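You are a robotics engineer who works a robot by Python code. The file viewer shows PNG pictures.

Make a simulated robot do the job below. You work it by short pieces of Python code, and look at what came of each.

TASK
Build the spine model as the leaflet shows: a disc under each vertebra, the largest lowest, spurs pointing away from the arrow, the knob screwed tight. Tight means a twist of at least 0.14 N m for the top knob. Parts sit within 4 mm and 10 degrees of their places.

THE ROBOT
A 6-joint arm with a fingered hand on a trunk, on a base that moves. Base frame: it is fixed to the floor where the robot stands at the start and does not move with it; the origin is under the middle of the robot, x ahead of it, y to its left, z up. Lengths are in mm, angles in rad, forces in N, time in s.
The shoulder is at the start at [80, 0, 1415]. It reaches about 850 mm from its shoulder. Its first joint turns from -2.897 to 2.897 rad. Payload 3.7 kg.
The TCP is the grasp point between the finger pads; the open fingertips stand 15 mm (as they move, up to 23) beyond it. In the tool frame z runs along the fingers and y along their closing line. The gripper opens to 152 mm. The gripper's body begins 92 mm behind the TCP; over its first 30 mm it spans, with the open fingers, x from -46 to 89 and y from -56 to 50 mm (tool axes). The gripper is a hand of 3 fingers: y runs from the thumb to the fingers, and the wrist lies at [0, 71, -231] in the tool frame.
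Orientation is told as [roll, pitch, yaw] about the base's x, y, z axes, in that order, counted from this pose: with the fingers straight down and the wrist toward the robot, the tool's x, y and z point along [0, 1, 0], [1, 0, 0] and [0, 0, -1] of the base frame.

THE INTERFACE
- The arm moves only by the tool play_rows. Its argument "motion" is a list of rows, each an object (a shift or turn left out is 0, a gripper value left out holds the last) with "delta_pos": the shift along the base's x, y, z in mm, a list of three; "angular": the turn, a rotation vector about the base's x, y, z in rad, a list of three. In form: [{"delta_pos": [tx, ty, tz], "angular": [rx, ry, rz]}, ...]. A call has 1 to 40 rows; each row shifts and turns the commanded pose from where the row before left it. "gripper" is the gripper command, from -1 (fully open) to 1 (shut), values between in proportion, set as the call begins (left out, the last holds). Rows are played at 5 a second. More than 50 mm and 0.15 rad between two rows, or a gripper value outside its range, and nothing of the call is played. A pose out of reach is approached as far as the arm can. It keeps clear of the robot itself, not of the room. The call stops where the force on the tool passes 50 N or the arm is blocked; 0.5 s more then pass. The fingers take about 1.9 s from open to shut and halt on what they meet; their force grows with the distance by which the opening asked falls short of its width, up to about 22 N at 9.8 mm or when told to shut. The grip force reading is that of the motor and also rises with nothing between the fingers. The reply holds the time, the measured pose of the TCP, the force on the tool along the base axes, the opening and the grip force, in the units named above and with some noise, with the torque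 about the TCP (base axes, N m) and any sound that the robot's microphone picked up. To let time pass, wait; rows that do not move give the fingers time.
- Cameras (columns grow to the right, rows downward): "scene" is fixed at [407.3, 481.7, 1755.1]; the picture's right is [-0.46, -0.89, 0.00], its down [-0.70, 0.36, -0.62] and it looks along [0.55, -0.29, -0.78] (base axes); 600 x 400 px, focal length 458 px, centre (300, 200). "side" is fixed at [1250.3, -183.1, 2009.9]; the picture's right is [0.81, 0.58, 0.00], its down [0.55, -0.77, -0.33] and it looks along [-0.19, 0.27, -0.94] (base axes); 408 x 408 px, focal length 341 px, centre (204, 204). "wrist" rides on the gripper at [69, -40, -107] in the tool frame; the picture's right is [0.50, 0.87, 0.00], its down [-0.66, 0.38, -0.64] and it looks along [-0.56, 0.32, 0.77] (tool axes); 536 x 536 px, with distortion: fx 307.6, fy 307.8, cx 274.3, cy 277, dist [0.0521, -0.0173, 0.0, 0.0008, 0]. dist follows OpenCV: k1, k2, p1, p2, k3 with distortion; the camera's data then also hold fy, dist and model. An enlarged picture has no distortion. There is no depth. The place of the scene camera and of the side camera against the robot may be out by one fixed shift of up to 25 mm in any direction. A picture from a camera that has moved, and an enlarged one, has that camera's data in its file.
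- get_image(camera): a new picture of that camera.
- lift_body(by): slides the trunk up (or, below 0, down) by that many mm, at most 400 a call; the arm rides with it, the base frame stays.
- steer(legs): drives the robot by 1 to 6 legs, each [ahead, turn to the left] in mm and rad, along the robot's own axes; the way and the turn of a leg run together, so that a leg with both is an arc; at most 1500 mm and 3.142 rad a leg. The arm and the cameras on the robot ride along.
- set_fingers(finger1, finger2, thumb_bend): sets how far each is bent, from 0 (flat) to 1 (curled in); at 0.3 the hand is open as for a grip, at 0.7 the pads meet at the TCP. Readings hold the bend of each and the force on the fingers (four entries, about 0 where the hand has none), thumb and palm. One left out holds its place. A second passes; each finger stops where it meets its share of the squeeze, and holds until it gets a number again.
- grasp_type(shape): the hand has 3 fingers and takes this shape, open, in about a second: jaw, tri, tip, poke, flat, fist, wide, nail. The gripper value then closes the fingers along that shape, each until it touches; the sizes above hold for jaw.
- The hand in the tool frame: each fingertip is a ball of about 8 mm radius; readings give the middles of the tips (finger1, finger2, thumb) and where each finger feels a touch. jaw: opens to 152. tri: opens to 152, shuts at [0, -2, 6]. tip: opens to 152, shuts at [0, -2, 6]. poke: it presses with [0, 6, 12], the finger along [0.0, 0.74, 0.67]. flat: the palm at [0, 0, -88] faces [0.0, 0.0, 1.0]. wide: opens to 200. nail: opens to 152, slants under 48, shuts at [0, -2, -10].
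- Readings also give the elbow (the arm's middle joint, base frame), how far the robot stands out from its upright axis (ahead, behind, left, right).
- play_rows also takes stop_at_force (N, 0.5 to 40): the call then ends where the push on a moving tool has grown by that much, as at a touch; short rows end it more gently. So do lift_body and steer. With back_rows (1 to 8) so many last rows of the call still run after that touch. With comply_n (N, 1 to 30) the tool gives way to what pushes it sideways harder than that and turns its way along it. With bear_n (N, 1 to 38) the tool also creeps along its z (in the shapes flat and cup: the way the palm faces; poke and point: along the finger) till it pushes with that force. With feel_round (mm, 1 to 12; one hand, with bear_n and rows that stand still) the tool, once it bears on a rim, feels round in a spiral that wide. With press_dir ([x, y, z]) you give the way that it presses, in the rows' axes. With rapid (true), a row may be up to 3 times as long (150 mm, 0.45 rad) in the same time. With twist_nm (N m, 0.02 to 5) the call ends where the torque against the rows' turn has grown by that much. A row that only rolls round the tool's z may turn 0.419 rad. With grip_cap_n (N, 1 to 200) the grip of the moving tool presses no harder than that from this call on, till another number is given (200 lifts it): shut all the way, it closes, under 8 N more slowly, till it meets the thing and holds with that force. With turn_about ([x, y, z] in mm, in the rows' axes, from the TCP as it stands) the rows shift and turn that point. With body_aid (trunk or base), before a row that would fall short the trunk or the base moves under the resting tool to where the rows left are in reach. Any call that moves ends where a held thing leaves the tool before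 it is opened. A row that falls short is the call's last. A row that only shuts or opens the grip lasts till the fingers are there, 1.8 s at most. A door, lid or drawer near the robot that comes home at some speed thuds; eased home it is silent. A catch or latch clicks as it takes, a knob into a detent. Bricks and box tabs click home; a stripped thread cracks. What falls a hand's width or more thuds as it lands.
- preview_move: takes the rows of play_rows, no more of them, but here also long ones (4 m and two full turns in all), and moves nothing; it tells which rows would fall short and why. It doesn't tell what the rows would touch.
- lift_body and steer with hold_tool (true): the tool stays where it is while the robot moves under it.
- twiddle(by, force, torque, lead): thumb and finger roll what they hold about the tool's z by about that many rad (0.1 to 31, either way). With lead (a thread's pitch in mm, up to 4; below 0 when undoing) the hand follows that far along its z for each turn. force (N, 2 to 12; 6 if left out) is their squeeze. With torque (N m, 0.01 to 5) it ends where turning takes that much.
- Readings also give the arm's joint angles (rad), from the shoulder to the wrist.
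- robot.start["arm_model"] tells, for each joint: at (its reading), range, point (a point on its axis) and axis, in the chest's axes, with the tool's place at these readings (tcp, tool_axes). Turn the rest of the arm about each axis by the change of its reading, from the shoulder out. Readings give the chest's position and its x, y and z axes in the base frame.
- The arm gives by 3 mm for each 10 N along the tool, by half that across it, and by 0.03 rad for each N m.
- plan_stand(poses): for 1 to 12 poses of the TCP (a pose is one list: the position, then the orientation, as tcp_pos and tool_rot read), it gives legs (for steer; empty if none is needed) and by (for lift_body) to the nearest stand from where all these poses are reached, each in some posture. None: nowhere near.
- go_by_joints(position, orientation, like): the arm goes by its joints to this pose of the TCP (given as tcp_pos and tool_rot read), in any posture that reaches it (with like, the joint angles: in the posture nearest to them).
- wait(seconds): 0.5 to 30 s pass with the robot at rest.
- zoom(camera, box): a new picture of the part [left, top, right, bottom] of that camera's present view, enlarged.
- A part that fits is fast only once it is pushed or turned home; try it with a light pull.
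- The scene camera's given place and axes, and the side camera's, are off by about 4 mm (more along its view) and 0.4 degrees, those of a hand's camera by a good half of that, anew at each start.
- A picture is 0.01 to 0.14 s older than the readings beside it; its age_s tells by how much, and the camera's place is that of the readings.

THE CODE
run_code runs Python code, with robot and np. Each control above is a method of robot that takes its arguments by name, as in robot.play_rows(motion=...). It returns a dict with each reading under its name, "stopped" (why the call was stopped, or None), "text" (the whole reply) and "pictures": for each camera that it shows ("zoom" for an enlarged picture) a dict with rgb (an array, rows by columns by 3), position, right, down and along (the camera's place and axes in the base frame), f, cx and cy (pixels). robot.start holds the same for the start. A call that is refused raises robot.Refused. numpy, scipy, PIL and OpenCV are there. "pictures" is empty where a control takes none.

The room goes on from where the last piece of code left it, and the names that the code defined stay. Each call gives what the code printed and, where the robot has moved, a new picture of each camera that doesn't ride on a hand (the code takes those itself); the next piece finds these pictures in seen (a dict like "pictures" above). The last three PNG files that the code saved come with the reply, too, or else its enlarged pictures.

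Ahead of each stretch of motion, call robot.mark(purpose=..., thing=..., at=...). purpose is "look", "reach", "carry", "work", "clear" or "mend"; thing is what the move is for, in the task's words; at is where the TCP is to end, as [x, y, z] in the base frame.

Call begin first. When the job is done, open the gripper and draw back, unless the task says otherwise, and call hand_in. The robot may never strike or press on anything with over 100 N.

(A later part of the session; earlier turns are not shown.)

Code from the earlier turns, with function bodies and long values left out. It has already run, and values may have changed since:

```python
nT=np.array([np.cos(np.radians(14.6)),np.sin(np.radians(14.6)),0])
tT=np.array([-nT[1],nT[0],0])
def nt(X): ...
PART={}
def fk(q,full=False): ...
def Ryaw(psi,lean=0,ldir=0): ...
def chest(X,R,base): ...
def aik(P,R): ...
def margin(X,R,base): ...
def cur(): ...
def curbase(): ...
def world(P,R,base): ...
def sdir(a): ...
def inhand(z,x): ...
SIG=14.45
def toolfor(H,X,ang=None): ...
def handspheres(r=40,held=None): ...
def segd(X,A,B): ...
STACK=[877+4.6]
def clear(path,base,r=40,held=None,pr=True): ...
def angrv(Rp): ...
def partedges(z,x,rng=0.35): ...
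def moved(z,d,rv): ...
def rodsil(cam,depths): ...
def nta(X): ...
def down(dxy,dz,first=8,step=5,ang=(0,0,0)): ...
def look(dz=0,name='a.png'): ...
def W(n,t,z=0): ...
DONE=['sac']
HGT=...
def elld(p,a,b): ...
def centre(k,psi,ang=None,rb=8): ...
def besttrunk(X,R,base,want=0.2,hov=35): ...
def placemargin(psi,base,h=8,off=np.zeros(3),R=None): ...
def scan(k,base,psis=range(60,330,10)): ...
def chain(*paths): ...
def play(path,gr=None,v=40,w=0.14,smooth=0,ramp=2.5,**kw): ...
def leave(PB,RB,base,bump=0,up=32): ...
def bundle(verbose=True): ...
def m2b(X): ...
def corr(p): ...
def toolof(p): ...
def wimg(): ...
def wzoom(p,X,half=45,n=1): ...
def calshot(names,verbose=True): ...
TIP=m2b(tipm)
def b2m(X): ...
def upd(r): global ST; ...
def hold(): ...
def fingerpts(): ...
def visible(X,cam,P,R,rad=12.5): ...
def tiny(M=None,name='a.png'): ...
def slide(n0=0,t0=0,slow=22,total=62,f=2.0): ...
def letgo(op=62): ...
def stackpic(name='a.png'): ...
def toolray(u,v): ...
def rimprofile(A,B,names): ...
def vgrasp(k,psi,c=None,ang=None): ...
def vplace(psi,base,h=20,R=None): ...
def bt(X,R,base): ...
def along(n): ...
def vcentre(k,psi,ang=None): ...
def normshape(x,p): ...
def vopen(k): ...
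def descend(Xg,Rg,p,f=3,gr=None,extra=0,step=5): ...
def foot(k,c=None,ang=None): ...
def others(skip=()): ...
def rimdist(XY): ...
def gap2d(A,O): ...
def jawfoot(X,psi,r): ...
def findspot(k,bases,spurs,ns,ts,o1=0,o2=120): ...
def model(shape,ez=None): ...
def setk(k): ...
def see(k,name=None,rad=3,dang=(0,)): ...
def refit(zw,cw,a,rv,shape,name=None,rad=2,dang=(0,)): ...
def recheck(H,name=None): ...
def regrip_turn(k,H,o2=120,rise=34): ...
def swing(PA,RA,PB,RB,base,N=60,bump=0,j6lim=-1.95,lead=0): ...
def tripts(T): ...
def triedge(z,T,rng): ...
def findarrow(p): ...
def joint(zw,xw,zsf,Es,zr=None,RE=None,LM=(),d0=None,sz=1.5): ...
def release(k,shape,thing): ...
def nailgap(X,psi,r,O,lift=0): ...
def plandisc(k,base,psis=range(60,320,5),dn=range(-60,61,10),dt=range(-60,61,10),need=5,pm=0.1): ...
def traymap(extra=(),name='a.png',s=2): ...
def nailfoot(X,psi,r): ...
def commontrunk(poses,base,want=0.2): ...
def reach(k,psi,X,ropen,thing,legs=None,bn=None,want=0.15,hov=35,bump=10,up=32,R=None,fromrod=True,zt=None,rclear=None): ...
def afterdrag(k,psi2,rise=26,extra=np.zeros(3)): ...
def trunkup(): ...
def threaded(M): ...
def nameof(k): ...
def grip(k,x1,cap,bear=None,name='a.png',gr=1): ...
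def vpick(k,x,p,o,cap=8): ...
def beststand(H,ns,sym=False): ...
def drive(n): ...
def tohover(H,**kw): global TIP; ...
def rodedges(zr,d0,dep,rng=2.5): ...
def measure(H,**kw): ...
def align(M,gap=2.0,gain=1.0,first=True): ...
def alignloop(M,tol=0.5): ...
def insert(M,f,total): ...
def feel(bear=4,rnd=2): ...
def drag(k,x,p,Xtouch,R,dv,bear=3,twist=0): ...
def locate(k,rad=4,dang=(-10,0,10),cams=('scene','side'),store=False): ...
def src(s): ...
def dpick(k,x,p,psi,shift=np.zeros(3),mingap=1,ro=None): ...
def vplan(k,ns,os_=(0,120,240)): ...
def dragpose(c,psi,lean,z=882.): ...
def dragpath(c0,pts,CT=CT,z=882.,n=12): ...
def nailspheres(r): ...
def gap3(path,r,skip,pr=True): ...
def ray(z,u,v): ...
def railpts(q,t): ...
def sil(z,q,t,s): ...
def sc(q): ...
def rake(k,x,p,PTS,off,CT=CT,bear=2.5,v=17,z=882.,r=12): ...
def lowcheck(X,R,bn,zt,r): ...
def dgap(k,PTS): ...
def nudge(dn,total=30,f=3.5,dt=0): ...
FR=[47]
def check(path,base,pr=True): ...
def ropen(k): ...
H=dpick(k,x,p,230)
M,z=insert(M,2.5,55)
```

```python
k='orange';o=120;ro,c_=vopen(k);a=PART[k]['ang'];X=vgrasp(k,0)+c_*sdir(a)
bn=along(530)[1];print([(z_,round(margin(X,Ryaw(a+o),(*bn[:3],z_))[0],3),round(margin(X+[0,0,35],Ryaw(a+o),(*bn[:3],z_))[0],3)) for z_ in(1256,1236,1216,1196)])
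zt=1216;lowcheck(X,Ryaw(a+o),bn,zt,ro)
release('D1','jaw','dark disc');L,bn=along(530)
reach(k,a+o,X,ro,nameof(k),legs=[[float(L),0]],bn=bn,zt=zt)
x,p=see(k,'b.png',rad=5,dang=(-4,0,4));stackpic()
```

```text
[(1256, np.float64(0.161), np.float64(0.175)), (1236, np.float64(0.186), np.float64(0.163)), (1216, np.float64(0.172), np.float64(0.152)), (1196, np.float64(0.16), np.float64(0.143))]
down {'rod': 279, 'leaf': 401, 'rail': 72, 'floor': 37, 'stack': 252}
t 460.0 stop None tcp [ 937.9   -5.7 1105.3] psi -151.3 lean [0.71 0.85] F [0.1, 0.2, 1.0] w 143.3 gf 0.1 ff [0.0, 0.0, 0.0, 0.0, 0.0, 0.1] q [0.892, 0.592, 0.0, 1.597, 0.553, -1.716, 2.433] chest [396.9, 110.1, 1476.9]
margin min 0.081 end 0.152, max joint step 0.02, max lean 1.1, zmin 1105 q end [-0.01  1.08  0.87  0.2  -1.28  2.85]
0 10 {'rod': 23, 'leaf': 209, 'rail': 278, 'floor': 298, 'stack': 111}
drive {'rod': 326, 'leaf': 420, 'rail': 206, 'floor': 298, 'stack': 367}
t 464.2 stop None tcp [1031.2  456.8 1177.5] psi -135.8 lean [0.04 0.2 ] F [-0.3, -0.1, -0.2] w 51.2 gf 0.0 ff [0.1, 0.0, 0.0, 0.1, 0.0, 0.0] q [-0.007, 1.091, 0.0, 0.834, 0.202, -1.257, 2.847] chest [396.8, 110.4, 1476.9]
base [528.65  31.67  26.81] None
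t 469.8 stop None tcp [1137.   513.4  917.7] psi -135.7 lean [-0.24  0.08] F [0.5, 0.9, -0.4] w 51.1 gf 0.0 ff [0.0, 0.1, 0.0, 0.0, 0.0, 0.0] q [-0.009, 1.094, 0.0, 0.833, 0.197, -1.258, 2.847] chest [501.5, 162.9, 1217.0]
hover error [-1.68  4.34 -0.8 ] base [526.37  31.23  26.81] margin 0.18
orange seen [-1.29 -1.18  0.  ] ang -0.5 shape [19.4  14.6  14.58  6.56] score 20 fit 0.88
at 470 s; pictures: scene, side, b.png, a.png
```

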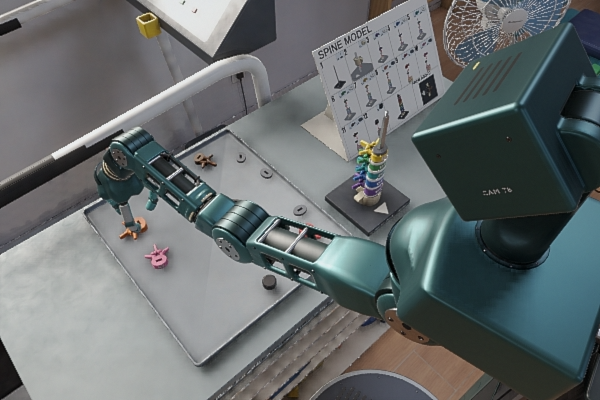

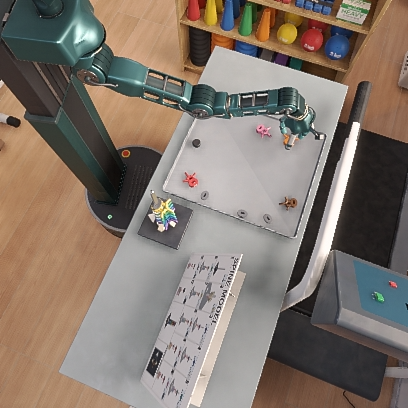

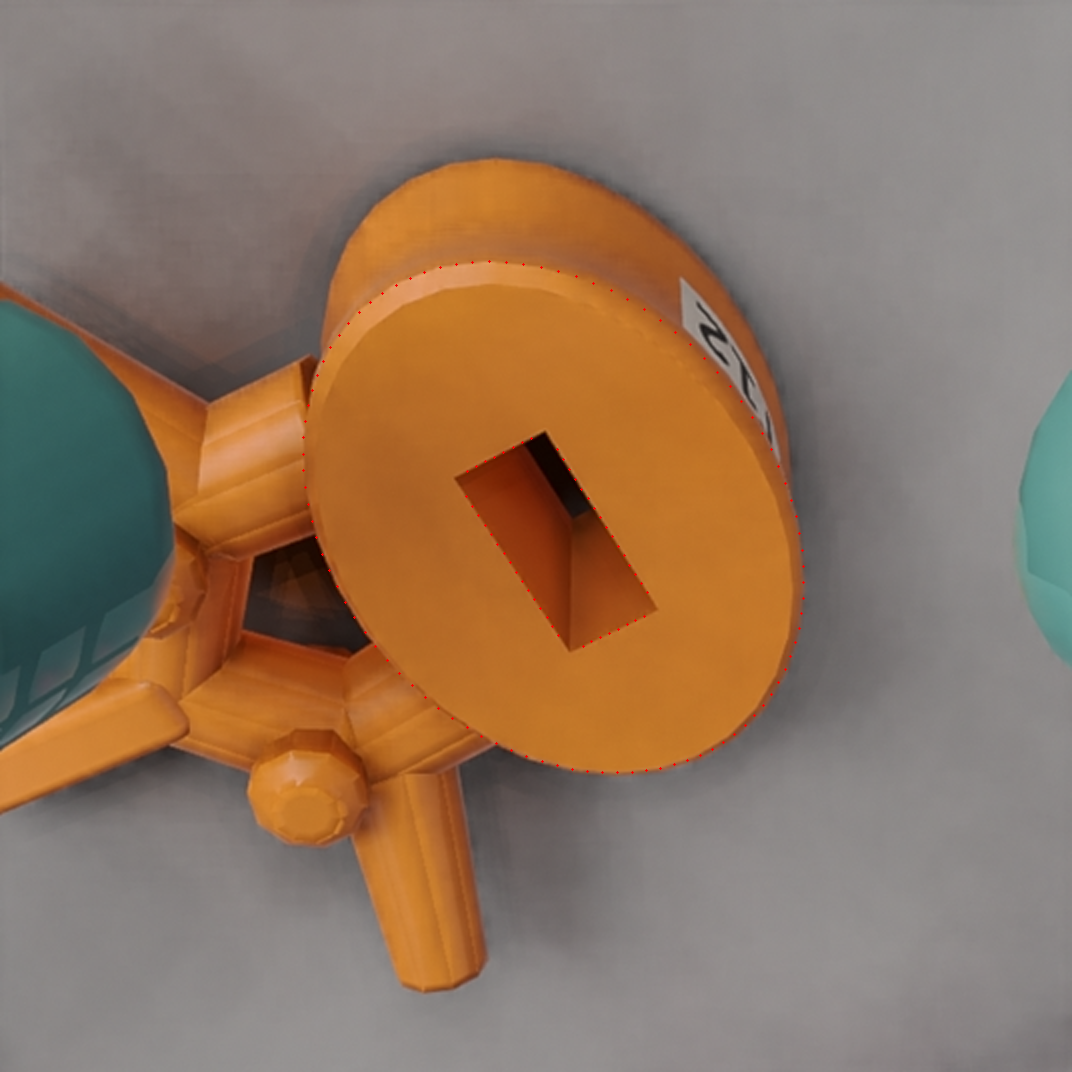

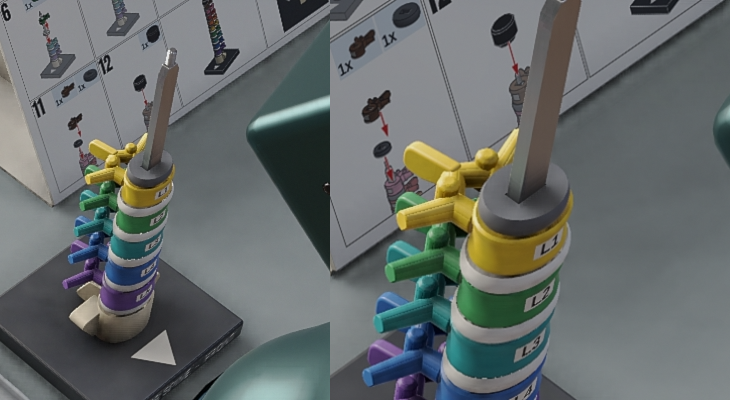

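```python
H=vpick(k,x,p,o);trunkup();H,f=recheck(H);hold();assert f>0.7
drive(390);FR[0]=37
tohover(H);M=measure(H);tiny(M)
```

```text
margin 0.167
t 471.8 stop None tcp [1137.1  508.   882.3] psi -136.1 lean [-0.08  0.08] F [0.1, 0.0, 0.7] w 51.1 gf 0.0 ff [0.0, 0.0, 0.0, 0.0, 0.0, 0.0] q [-0.002, 1.051, 0.0, 0.794, 0.202, -1.178, 2.831] chest [501.6, 163.0, 1217.0]
orange seen [0.5  0.33 0.  ] ang 0.0 shape [19.66 14.76 14.79  6.64] score 19 fit 0.90
hand from part [-8.7  0.  18.1]
t 473.5 stop None tcp [1137.   507.9  881.9] psi -136.1 lean [-0.08  0.08] F [0.5, 0.4, 0.2] w 31.7 gf 6.6 ff [3.9, 6.0, 0.0, 0.0, 5.7, 0.0] q [-0.002, 1.049, 0.0, 0.794, 0.202, -1.178, 2.831] chest [501.6, 163.0, 1217.0]
   w 31.7 ff [3.9, 6.0, 0.0, 0.0, 5.7, 0.0] tips [[17.7, 10.0, 4.3], [-21.0, 11.6, 6.0], [-0.4, -24.2, 5.8]] touch [[11.3, 6.7, 4.4], [-15.9, 9.8, 6.5], [-0.7, -18.1, 5.9]]
moved [-0.43 -7.25  0.5 ] turned 0.5 tilt [-0.67  0.38] fit 0.92 0.017 in hand [-1.54  0.35  0.89]
slip [ 0.26 -0.04 -0.21] [-0.89  0.11  0.09] fit 0.94 0.014
   w 31.2 ff [4.8, 8.1, 0.0, 0.1, 8.1, 0.0] tips [[17.7, 10.0, 4.3], [-20.5, 12.0, 6.0], [0.3, -22.9, 5.7]] touch [[11.5, 7.5, 5.5], [-16.3, 7.8, 5.9], [-0.5, -18.3, 5.7]]
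base [389.1    0.95  26.99] None
place psi 134 margin 0.22
margin min 0.057 end 0.172, max joint step 0.20, max lean 54.9, zmin 1144 q end [ 0.66  0.75  1.73 -0.4  -1.83 -2.77]
0 10 {'rod': 8, 'leaf': 160, 'rail': 294, 'floor': 242, 'stack': 105} 19
t 490.1 stop None tcp [ 940.4   -2.4 1185.2] psi 134.2 lean [-0.75 -1.21] F [0.2, 0.7, -0.5] w 31.4 gf 8.0 ff [4.1, 8.2, 0.0, 0.0, 8.0, 0.0] q [0.665, 0.71, 0.0, 1.723, -0.389, -1.787, -2.747] chest [377.0, 100.6, 1475.4]
err [ 0.37  0.41 -2.35]
fit 0.95 0.020 slip [-0.14  0.72  0.69] rodpts 38 marks ['pink', 'brown']
wrist bottom [ 0.03 -0.57  4.8 ] yaw err -0.2 tilt [ 0.38 -0.41] | cam [ 0.47 -2.62 -1.59] rms 0.91 sd [0.15 0.49 1.06]
both (78) bottom [ 0.27 -0.13  7.34] yaw err -0.2 tilt [ 0.12 -0.31] | cam [ 1.02 -1.72  1.22] rms 0.71 sd [0.1  0.12 0.12]
   arrow [-2.48  1.62]
at 490 s; pictures: scene, side, a.png
```

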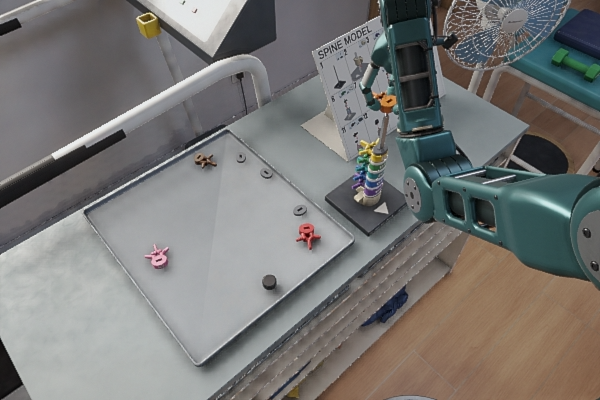

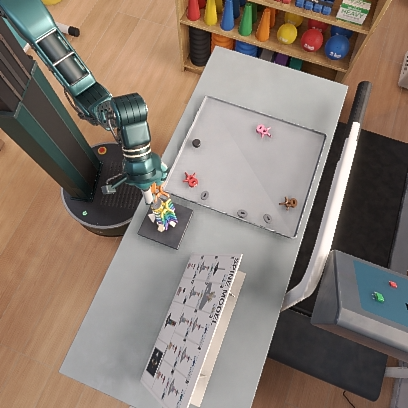

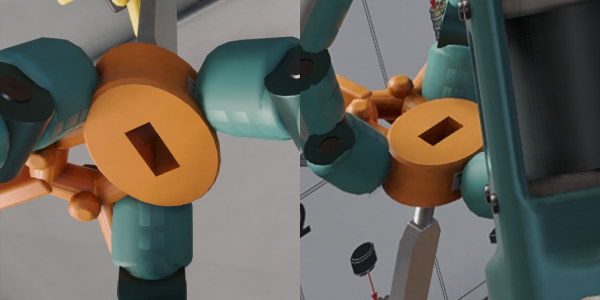

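```python
M,z=insert(M,5,82)
```

```text
fit 0.96 0.016 slip [0.04 0.07 0.07] rodpts 39 marks ['pink', 'brown']
wrist bottom [ 0.14  0.57 -1.38] yaw err -0.1 tilt [ 0.38 -0.62] | cam [-0.18 -2.07 -1.66] rms 0.88 sd [0.16 0.48 1.1 ]
both (78) bottom [0.22 0.69 1.09] yaw err -0.2 tilt [ 0.13 -0.52] | cam [ 0.17 -1.53  1.02] rms 0.69 sd [0.1  0.12 0.13]
   arrow [-0.9  0.5]
t 496.5 stop None tcp [ 942.    -2.1 1099.3] psi 134.2 lean [-0.66 -1.13] F [0.1, -1.2, 0.7] w 31.4 gf 8.1 ff [4.1, 8.2, 0.1, 0.0, 8.0, 0.0] q [0.663, 0.564, 0.0, 1.62, -0.38, -1.557, -2.653] chest [376.9, 100.6, 1475.4]
went down 80.8
   w 31.4 ff [4.1, 8.2, 0.1, 0.0, 8.0, 0.0] tips [[17.7, 10.0, 4.3], [-20.5, 12.0, 6.0], [0.6, -22.8, 4.6]] touch [[12.6, 8.3, 4.7], [-15.3, 8.5, 7.0], [-1.6, -16.8, 6.3]]
underside now 79.7 below the tip
at 496 s; pictures: scene, side, a.png
```

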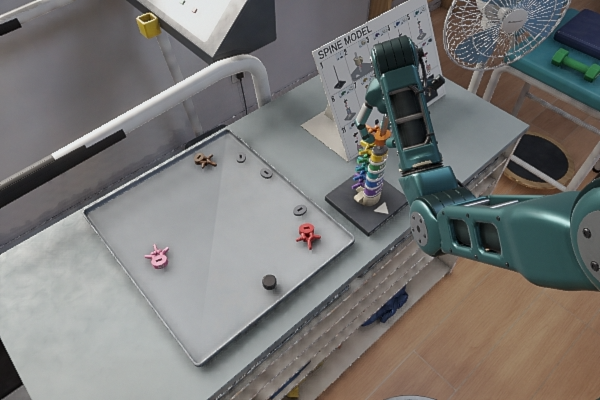

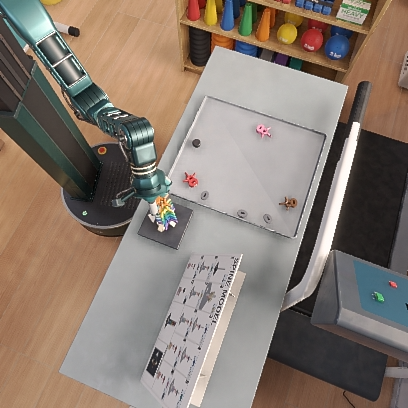

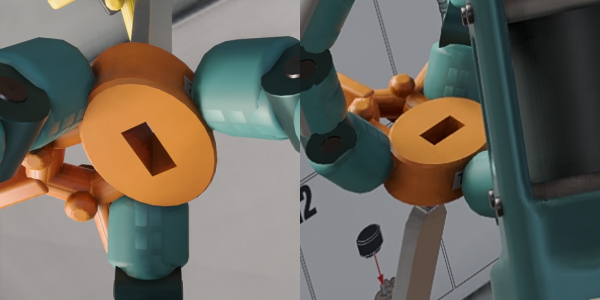

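```python
DONE.append('orange');k='D4';c0=m2b(PART[k]['c']);CT0=np.array([0,0,-10.]);b=curbase();O=others([k])
for dn,dt in((30,25),(35,30),(40,25),(45,35)):
    cc=c0+dn*nT+dt*tT;X=np.r_[(cc+centre(k,131.5)[0])[:2],864];print(dn,dt,round(nailgap(X,131.5,27.5,O),1),'%.2f@%d'%bt(X,Ryaw(131.5),b),besttrunk(X,Ryaw(131.5),b))
for ps in(120,131.5,140,150,160):
    pth=dragpath(c0,[(0,0,ps,0),(40,28,ps,0)],CT0);print(ps,end=' ');gap3(pth,9.5,[k])
DONE.pop()
```

```text
30 25 6.2 0.42@1236 (np.float64(0.21640118090255442), np.int64(1316))
35 30 10.6 0.42@1236 (np.float64(0.2092836803662692), np.int64(1306))
40 25 9.5 0.41@1216 (np.float64(0.22894325145033576), np.int64(1286))
45 35 19.5 0.38@1196 (np.float64(0.21773087020071444), np.int64(1276))
120 {'parts': 9.8, 'rim': 5.4, 'floor': 7.5}
131.5 {'parts': 12.9, 'rim': 6.4, 'floor': 7.5}
140 {'parts': 16.1, 'rim': 7.8, 'floor': 7.5}
150 {'parts': 20.7, 'rim': 10.1, 'floor': 7.5}
160 {'parts': 25.7, 'rim': 13.2, 'floor': 7.5}
at 496 s; pictures: none, as the robot has not moved
```

```python
PTS=[(0,0,135,0),(37,31,135,0)];P0,R0_=dragpath(c0,PTS,CT0)[0];zt=1306;lowcheck(P0,R0_,curbase(),zt,10)
release('orange','nail','orange vertebra')
reach(k,135,P0,9.7,'dark disc',zt=zt,hov=35)
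x,p=see(k,'b.png',rad=5,dang=(-4,0,4));stackpic();hold()
```

```text
down {'rod': 66, 'leaf': 144, 'rail': 324, 'floor': 26, 'stack': 11}
Traceback (most recent call last):
  File "code148", line 2, in <module>
    PTS=[(0,0,135,0),(37,31,135,0)];P0,R0_=dragpath(c0,PTS,CT0)[0];zt=1306;lowcheck(P0,R0_,curbase(),zt,10)
                                                                           ~~~~~~~~^^^^^^^^^^^^^^^^^^^^^^^^
  File "code123", line 4, in lowcheck
    c={q:round(min(v[q] for v in cs)) for q in cs[0]};print('down',c);assert min(c.values())>12
                                                                             ^^^^^^^^^^^^^^^^^^
AssertionError
at 496 s; pictures: none, as the robot has not moved
```

```python
for ps in(145,150,155):
    cs=[clear([(P0+[0,0,35+z],Ryaw(ps))],(*curbase()[:3],zt+z),10,pr=False)['stack'] for z in np.linspace(-35,1477-zt,14)];print(ps,round(min(cs)))
PTS=[(0,0,150,0),(37,31,150,0)];P0,R0_=dragpath(c0,PTS,CT0)[0];lowcheck(P0,R0_,curbase(),zt,10)
release('orange','nail','orange vertebra')
reach(k,150,P0,9.7,'dark disc',zt=zt,hov=35)
x,p=see(k,'b.png',rad=5,dang=(-4,0,4));stackpic();hold()
```

```text
145 13
150 15
155 19
down {'rod': 74, 'leaf': 152, 'rail': 316, 'floor': 26, 'stack': 15}
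t 497.4 stop None tcp [ 942.4   -2.  1099.2] psi 134.2 lean [-0.75 -1.21] F [0.2, 0.9, -0.6] w 142.1 gf 0.0 ff [0.1, 0.0, 0.1, 0.0, 0.0, 0.0] q [0.663, 0.564, 0.0, 1.621, -0.38, -1.557, -2.653] chest [377.9, 100.0, 1475.0]
margin min 0.204 end 0.447, max joint step 0.02, max lean 1.4, zmin 1076 q end [ 0.35  0.68  1.31 -0.4  -1.41 -2.55]
0 10 {'rod': 12, 'leaf': 173, 'rail': 331, 'floor': 194, 'stack': 58}
t 500.1 stop None tcp [ 999.6  159.  1075.9] psi 149.9 lean [0.33 0.01] F [0.3, -0.4, 0.3] w 82.0 gf 0.1 ff [0.0, 0.0, 0.0, 0.1, 0.0, 0.1] q [0.356, 0.674, 0.0, 1.325, -0.394, -1.417, -2.559] chest [378.1, 100.0, 1474.9]
t 502.8 stop None tcp [1000.8  157.9  908. ] psi 149.9 lean [ 0.43 -0.05] F [-0.3, -0.7, -0.5] w 5.6 gf 0.1 ff [0.1, 0.0, 0.1, 0.1, 0.0, 0.0] q [0.356, 0.675, 0.0, 1.325, -0.394, -1.417, -2.559] chest [377.2, 99.6, 1306.1]
hover error [-0.9  -1.71  1.  ] base [390.13   1.3   27.  ] margin 0.49
D4 seen [-1.02  0.93  0.  ] ang -0.1 shape [17.32 13.1  14.66  6.61] score 25 fit 0.98
   w 5.6 ff [0.1, 0.0, 0.1, 0.1, 0.0, 0.0] tips [[9.4, 5.4, -9.7], [-7.7, 4.8, -10.6], [0.4, -11.4, -10.5]] touch None
at 503 s; pictures: scene, side, b.png, a.png
```

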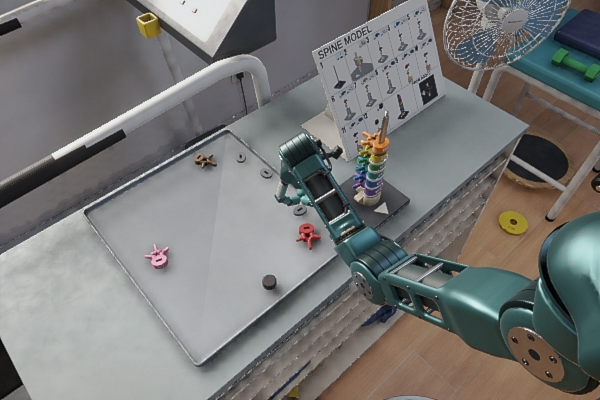

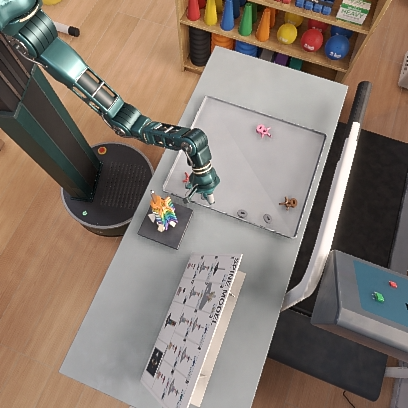

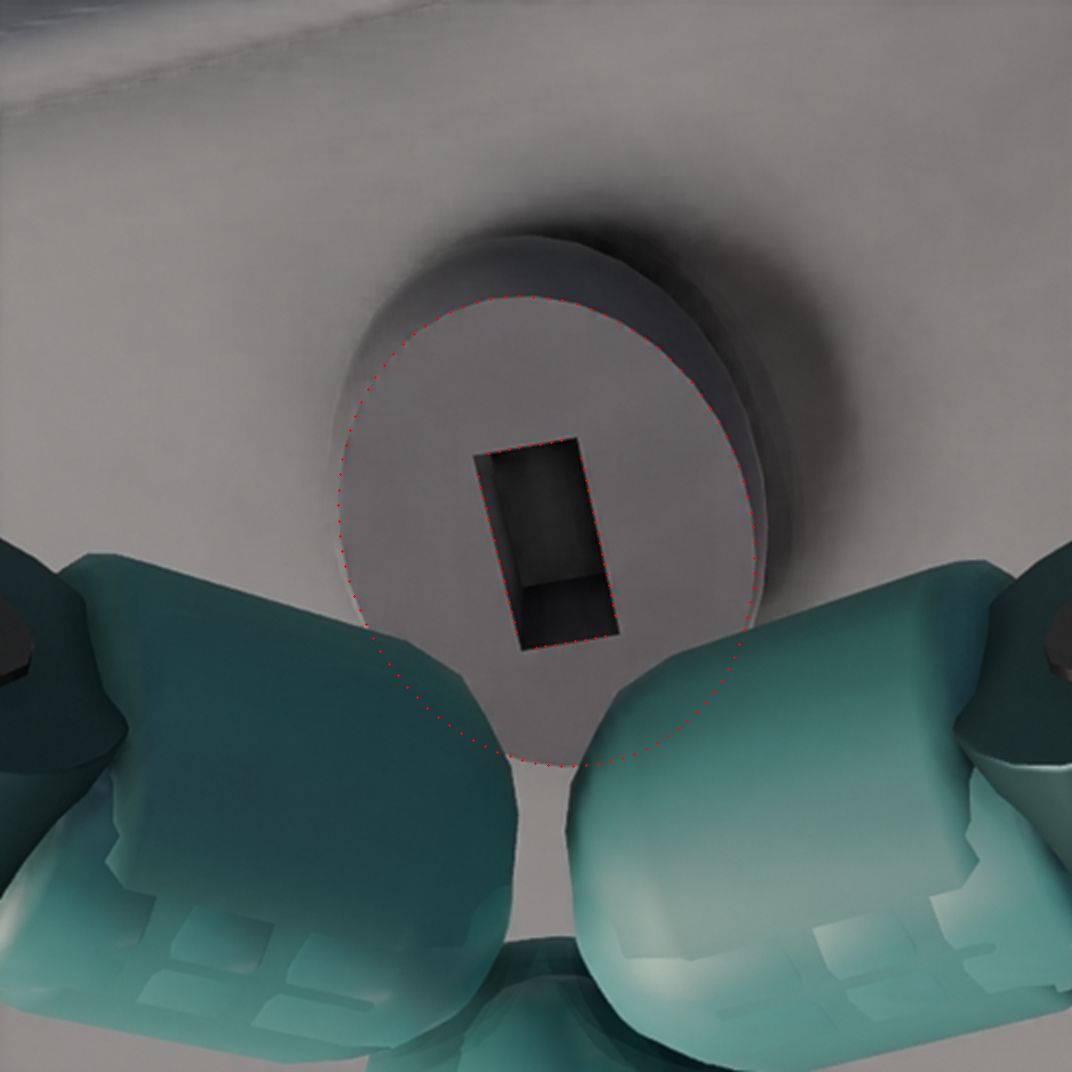

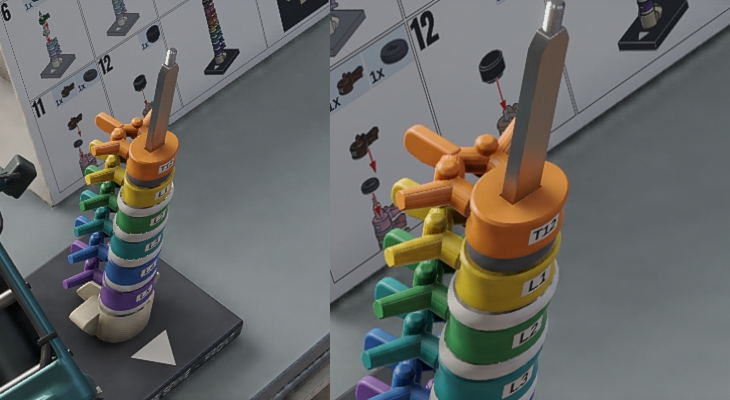

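```python
rake(k,x,p,PTS,np.zeros(3),CT=CT0,v=15,r=9.7)
PART[k]['c']=PART[k]['c']+3*nT+2.5*tT
afterdrag(k,132);x,p=see(k,'b.png',rad=9,dang=(-10,-5,0,5,10));print(nt(b2m(x[:3])),x[3]);tiny()
```

```text
margin min 0.408 end 0.408, max joint step 0.03, max lean 0.0, zmin 872 q end [ 0.28  0.78  0.98 -0.46 -1.23 -2.39]
{'parts': 19.3, 'rim': 10.8, 'floor': 7.5}
t 505.5 stop stopped in row 10: the force on the tool changed by as much as was asked; the commanded pose now lies on the row's line, as far along as the tool got tcp [1000.5  162.8  870.7] psi 149.9 lean [-0.09  0.19] F [1.3, -0.1, 0.4] w 3.6 gf 0.1 ff [0.3, 0.2, 0.1, 0.0, 0.1, 0.1] q [0.346, 0.653, 0.0, 1.223, -0.415, -1.312, -2.505] chest [377.5, 99.7, 1306.1]
   w 3.6 ff [0.3, 0.2, 0.1, 0.0, 0.1, 0.1] tips [[9.4, 5.4, -9.7], [-9.0, 5.9, -10.3], [-0.2, -10.2, -10.1]] touch [[8.5, 4.7, -1.4], None, None]
touch at [-0.18  2.26 -1.3 ]
t 507.1 stop None tcp [1028.8  200.2  870.8] psi 149.9 lean [-0.14  0.21] F [-0.4, 0.4, 1.9] w 3.3 gf 0.1 ff [1.2, 0.7, 0.0, 0.0, 0.3, 0.1] q [0.279, 0.784, 0.0, 0.965, -0.468, -1.227, -2.386] chest [377.0, 99.6, 1306.1]
   w 3.3 ff [1.2, 0.7, 0.0, 0.0, 0.3, 0.1] tips [[9.4, 5.4, -9.7], [-7.8, 5.1, -10.3], [-0.2, -10.2, -10.1]] touch [[8.2, 5.1, -2.2], [-7.4, 5.1, -1.5], [0.3, -10.0, -1.4]]
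tips went [36.82 29.07  0.1 ] 6 rows
margin min 0.329 end 0.329, max joint step 0.01, max lean 0.2, zmin 874 q end [ 0.26  0.86  0.9  -0.6  -1.4  -2.1 ]
t 509.1 stop None tcp [1027.7  196.9  896.9] psi 132.1 lean [-0.2   0.13] F [-0.2, 0.5, 0.9] w 37.9 gf 0.0 ff [0.1, 0.0, 0.1, 0.0, 0.0, 0.1] q [0.26, 0.857, 0.0, 0.913, -0.602, -1.408, -2.107] chest [377.6, 99.8, 1306.1]
D4 seen [0.64 2.01 0.  ] ang -0.2 shape [17.35 13.13 14.7   6.61] score 25 fit 0.99
[1047.99  -53.89  867.85] 11.193363224313412
at 509 s; pictures: scene, side, b.png, a.png
```

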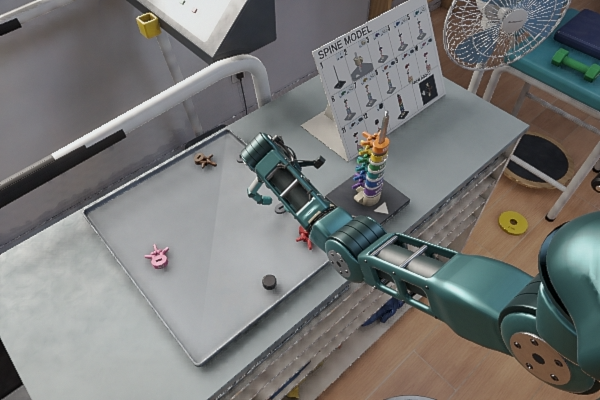

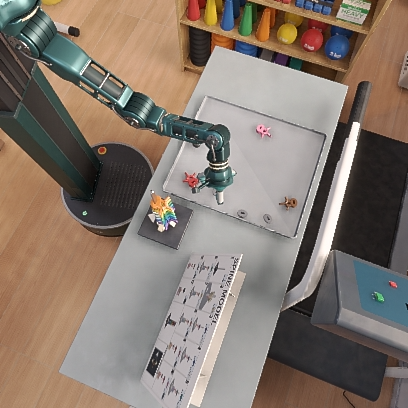

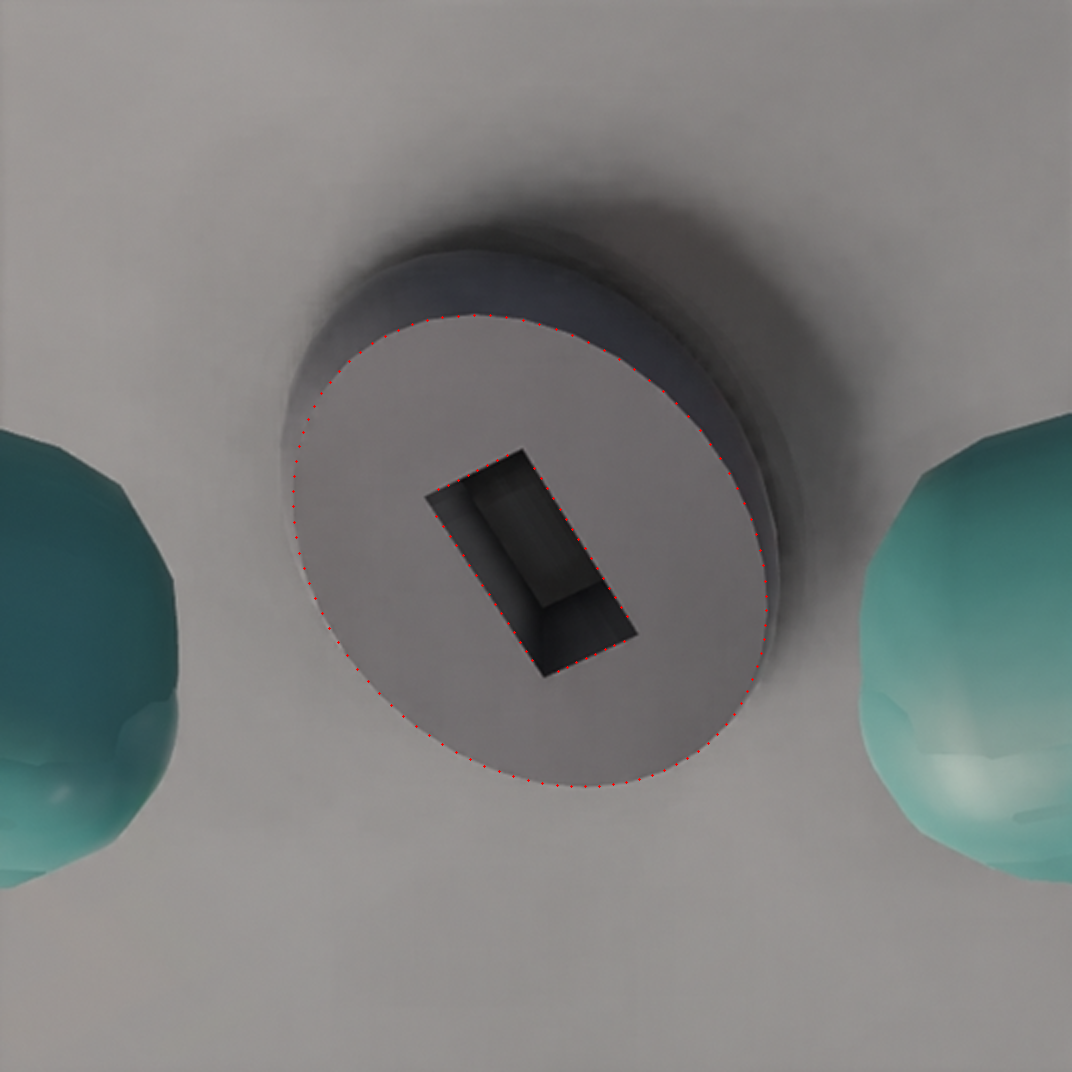

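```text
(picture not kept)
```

```python
lowcheck(cur()[0]-[0,0,35],Ryaw(131.5),curbase(),1306,28)
H=dpick(k,x,p,131.5);trunkup();H,f=recheck(H);hold();assert f>0.8
tohover(H,sym=True,top=15);M=measure(H);tiny(M)
```

```text
down {'rod': 110, 'leaf': 165, 'rail': 290, 'floor': 15, 'stack': 54}
gap 11.1 margin 0.21
t 511.6 stop stopped in row 9: the force on the tool changed by as much as was asked; the commanded pose now lies on the row's line, as far along as the tool got tcp [1031.1  199.4  862.8] psi 131.6 lean [-0.04  0.04] F [0.7, 0.2, 1.1] w 38.7 gf 0.0 ff [0.4, 0.1, 0.0, 0.1, 0.0, 0.1] q [0.258, 0.878, 0.0, 0.745, -0.623, -1.293, -2.011] chest [377.6, 99.6, 1306.0]
   w 38.7 ff [0.4, 0.1, 0.0, 0.1, 0.0, 0.1] tips [[24.8, 13.2, -9.5], [-24.3, 14.7, -10.7], [-0.1, -27.9, -10.0]] touch [[19.9, 13.1, -2.5], None, None]
D4 seen [-0.03 -0.58  0.  ] ang 0.1 shape [17.21 13.01 14.57  6.57] score 27 fit 1.00
t 513.2 stop None tcp [1030.9  198.4  861.8] psi 131.6 lean [-0.09 -0.08] F [-1.3, -0.4, 1.7] w 28.2 gf 4.8 ff [5.2, 5.2, 0.0, 0.0, 3.2, 0.0] q [0.26, 0.874, 0.0, 0.747, -0.623, -1.29, -2.011] chest [376.7, 99.6, 1306.1]
   w 28.2 ff [5.2, 5.2, 0.0, 0.0, 3.2, 0.0] tips [[19.5, 11.2, -11.2], [-18.6, 10.8, -10.7], [-0.2, -22.1, -11.0]] touch [[14.6, 8.2, -8.6], [-13.5, 10.1, -6.5], [1.0, -15.0, -10.2]]
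moved [1.68 1.11 0.91] turned -0.5 tilt [-0.05  0.54] fit 0.99 0.012 in hand [ 0.63  1.31 -8.89]
   w 27.8 ff [4.4, 4.1, 0.0, 0.1, 3.0, 0.0] tips [[18.8, 12.0, -9.9], [-18.9, 10.2, -10.1], [-0.2, -22.1, -11.0]] touch [[13.7, 8.3, -10.0], [-11.7, 8.4, -8.7], [0.7, -15.6, -10.5]]
slip [ 0.06 -0.02  0.06] [-0.22  0.2   0.22] fit 0.96 0.015
slip [ 0.07 -0.05  0.03] [ 0.   -0.06 -0.07] fit 0.94 0.015
   w 27.7 ff [4.4, 3.9, 0.0, 0.0, 2.9, 0.1] tips [[18.8, 12.0, -9.9], [-18.9, 10.2, -10.1], [-0.2, -21.9, -10.3]] touch [[12.6, 7.7, -10.2], [-13.2, 8.9, -9.1], [1.0, -15.2, -9.9]]
place psi 135 margin 0.27
margin min 0.233 end 0.233, max joint step 0.01, max lean 0.9, zmin 1061 q end [ 0.67  0.71  1.71 -0.37 -1.77 -2.75]
0.5 10 {'rod': 2, 'leaf': 182, 'rail': 310, 'floor': 177, 'stack': 79} 17
t 520.1 stop None tcp [ 943.6   -2.2 1169.7] psi 135.6 lean [-0.07 -1.05] F [-0.2, 0.4, 1.1] w 27.6 gf 4.8 ff [4.2, 3.9, 0.0, 0.0, 2.9, 0.0] q [0.668, 0.684, 0.0, 1.695, -0.361, -1.738, -2.74] chest [377.1, 99.3, 1477.5]
err [ 1.31 -0.17  1.11]
fit 0.95 0.018 slip [ 0.1  -0.12  0.18] rodpts 48 marks ['brown']
wrist bottom [ 0.43 -1.01  7.87] yaw err 0.2 tilt [-0.08 -0.15] | cam [-0.13 -2.6  -1.73] rms 1.03 sd [0.13 0.51 1.05]
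both (96) bottom [1.01 0.1  9.86] yaw err 0.3 tilt [-0.24 -0.15] | cam [ 0.66 -1.13  0.76] rms 0.82 sd [0.07 0.1  0.09]
   arrow [-2.12  1.62]
at 520 s; pictures: scene, side, a.png
```

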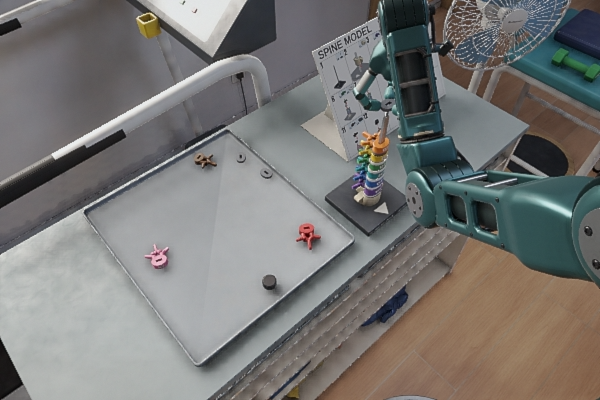

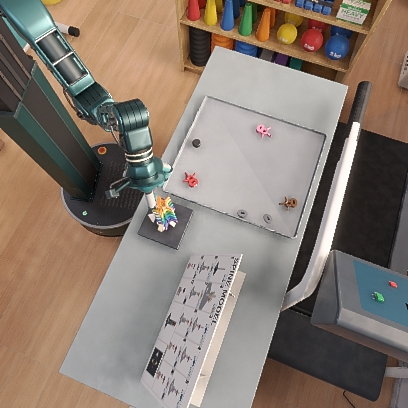

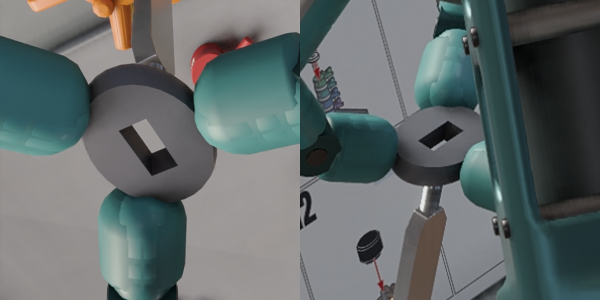

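```python
M,z=insert(M,3,52);vplan('red',(360,375,390,405),(120,));locate('red');tiny(M)
```

```text
fit 0.94 0.016 slip [ 0.04 -0.01 -0.02] rodpts 48 marks ['brown']
wrist bottom [-0.26 -0.77  0.11] yaw err 0.1 tilt [-0.18 -0.23] | cam [ 0.15 -2.84 -1.32] rms 1.03 sd [0.13 0.51 1.04]
both (91) bottom [0.32 0.31 2.45] yaw err 0.2 tilt [-0.41 -0.19] | cam [ 1.   -1.32  1.52] rms 0.81 sd [0.07 0.1  0.1 ]
   arrow [-2.27  1.35]
t 525.5 stop None tcp [ 942.9   -2.2 1107.6] psi 135.6 lean [-0.07 -1.05] F [-0.5, -0.1, 0.8] w 28.2 gf 5.0 ff [4.9, 4.3, 0.1, 0.1, 3.0, 0.0] q [0.67, 0.581, 0.0, 1.621, -0.356, -1.573, -2.679] chest [377.1, 99.4, 1477.5]
went down 55.3
   w 28.2 ff [4.9, 4.3, 0.1, 0.1, 3.0, 0.0] tips [[18.8, 12.0, -9.9], [-18.9, 10.2, -10.1], [-0.4, -22.3, -10.9]] touch [[12.8, 8.1, -9.9], [-11.7, 10.0, -7.6], [1.0, -15.7, -9.8]]
underside now 52.9 below the tip
red ro 32.9 gap 34 rim 31
o 120 psi 281:  360: 0.15@1336/0.27 375: 0.17@1376/0.24 390: 0.20@1396/0.21 405: 0.21@1416/0.18
red scene moved [0.14 0.1 ] turned 0.2 score 20
red side moved [-0.05 -0.04] turned -0.5 score 14
at 526 s; pictures: scene, side, a.png
```

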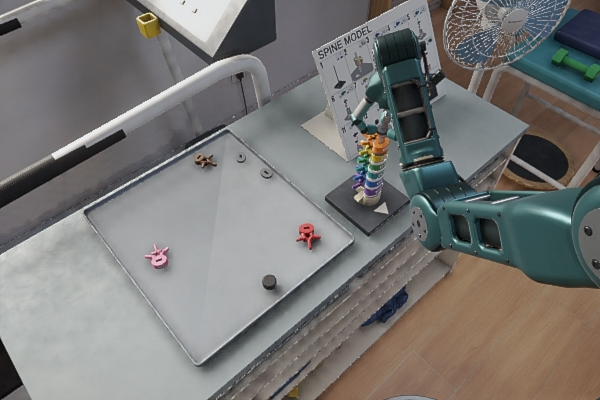

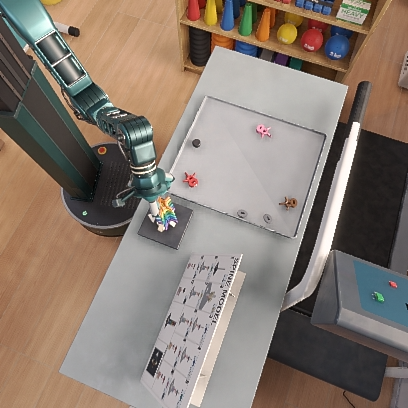

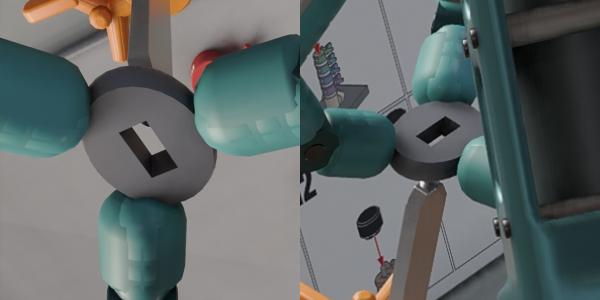

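```python
k='red';o=120;ro,c_=vopen(k);a=PART[k]['ang'];X=vgrasp(k,0)+c_*sdir(a);b=curbase();R=Ryaw(a+o)
def stackpts(top=None):
    S=[];z=STACK[0]-8*0;order=['sac','W3','purple','W4','blue','W5','teal','W2','green','W1','yellow','D1','orange','D4','red','D3','pink','D2','brown'];z=971.2-32.3-8-21-8-20.3
    for q in order:
        if z+HGT[q]>(top or STACK[0])+1:break
        for c in foot(q,TIP,SIG):S+=[(c[0],c[1],zz,c[2]) for zz in(z+3,z+HGT[q]-2)]
        z+=HGT[q]
    return np.array(S)
def finegap(path,base,r,top=None,held=None):
    Sp=stackpts(top);S=handspheres(r,held);g=(1e9,0)
    for P,R in path:
        X=S[:,:3]@R.T+P;q,_=aik(*chest(P,R,base));pt=fk(q,True)[3];el=world(pt[2],np.eye(3),base)[0];wr=world(pt[4],np.eye(3),base)[0]
        X=np.vstack([X,[el+(wr-el)*s for s in np.linspace(0,1,10)]]);rad=np.r_[S[:,3],[62]*10]
        dh=np.maximum(np.hypot(X[:,None,0]-Sp[None,:,0],X[:,None,1]-Sp[None,:,1])-Sp[None,:,3],0);d=np.hypot(dh,X[:,None,2]-Sp[None,:,2]).min(1)-rad
        g=min(g,(round(float(d.min()),1),int(d.argmin())))
    return g
for zt in(1396,1416):
    print(zt,margin(X,R,(*b[:3],zt))[0],[finegap([(X+[0,0,z],R)],(*b[:3],zt+max(0,z-35)),ro,STACK[0]+8) for z in(0,35,80,120)],clear([(X,R)],(*b[:3],zt),ro,pr=False))
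```

```text
1396 0.19860971628904167 [(12.4, 18), (35.2, 28), (72.5, 28), (86.0, 15)] {'rod': np.float64(39.01700676838571), 'leaf': np.float64(192.43924755100107), 'rail': np.float64(334.6893836361817), 'floor': np.float64(2.0), 'stack': np.float64(13.777696106241763)}
1416 0.09999380160487022 [(12.4, 28), (35.2, 28), (72.5, 28), (86.0, 15)] {'rod': np.float64(39.01355934420589), 'leaf': np.float64(192.4427565781682), 'rail': np.float64(334.6893836361817), 'floor': np.float64(2.0), 'stack': np.float64(13.776051348120404)}
at 526 s; pictures: none, as the robot has not moved
```

```python
release('D4','jaw','dark disc')
reach(k,a+o,X,ro,nameof(k),zt=1391)
x,p=see(k,'b.png',rad=5,dang=(-4,0,4));stackpic()
```

```text
t 526.4 stop None tcp [ 943.    -2.4 1107.5] psi 135.6 lean [-0.07 -1.05] F [0.5, -0.1, 0.1] w 143.9 gf 0.1 ff [0.0, 0.0, 0.1, 0.0, 0.0, 0.0] q [0.67, 0.581, 0.0, 1.621, -0.356, -1.573, -2.679] chest [377.1, 99.3, 1477.5]
margin min 0.057 end 0.184, max joint step 0.14, max lean 52.5, zmin 1005 q end [ 0.54  0.72  0.95  0.69 -1.82  1.43]
-0.9 30 {'rod': 27, 'leaf': 138, 'rail': 301, 'floor': 123, 'stack': 58}
t 534.6 stop None tcp [ 947.   171.5 1006.1] psi -78.4 lean [-0.04 -0.07] F [0.2, -0.6, 0.6] w 49.7 gf 0.1 ff [0.0, 0.0, 0.0, 0.0, 0.0, 0.1] q [0.538, 0.714, 0.0, 0.972, 0.695, -1.831, 1.436] chest [376.9, 99.4, 1477.5]
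t 536.2 stop None tcp [947.8 172.  920.5] psi -78.3 lean [-0.04 -0.07] F [-0.6, -0.2, -0.8] w 49.7 gf 0.1 ff [0.1, 0.0, 0.0, 0.0, 0.0, 0.0] q [0.536, 0.714, 0.0, 0.976, 0.695, -1.834, 1.438] chest [376.3, 100.3, 1390.2]
hover error [-0.    0.44  2.  ] base [389.43   2.21  27.  ] margin 0.22
red seen [-1.26 -0.97  0.  ] ang 0.2 shape [18.36 13.98 14.57  6.54] score 20 fit 0.90
at 536 s; pictures: scene, side, b.png, a.png
```

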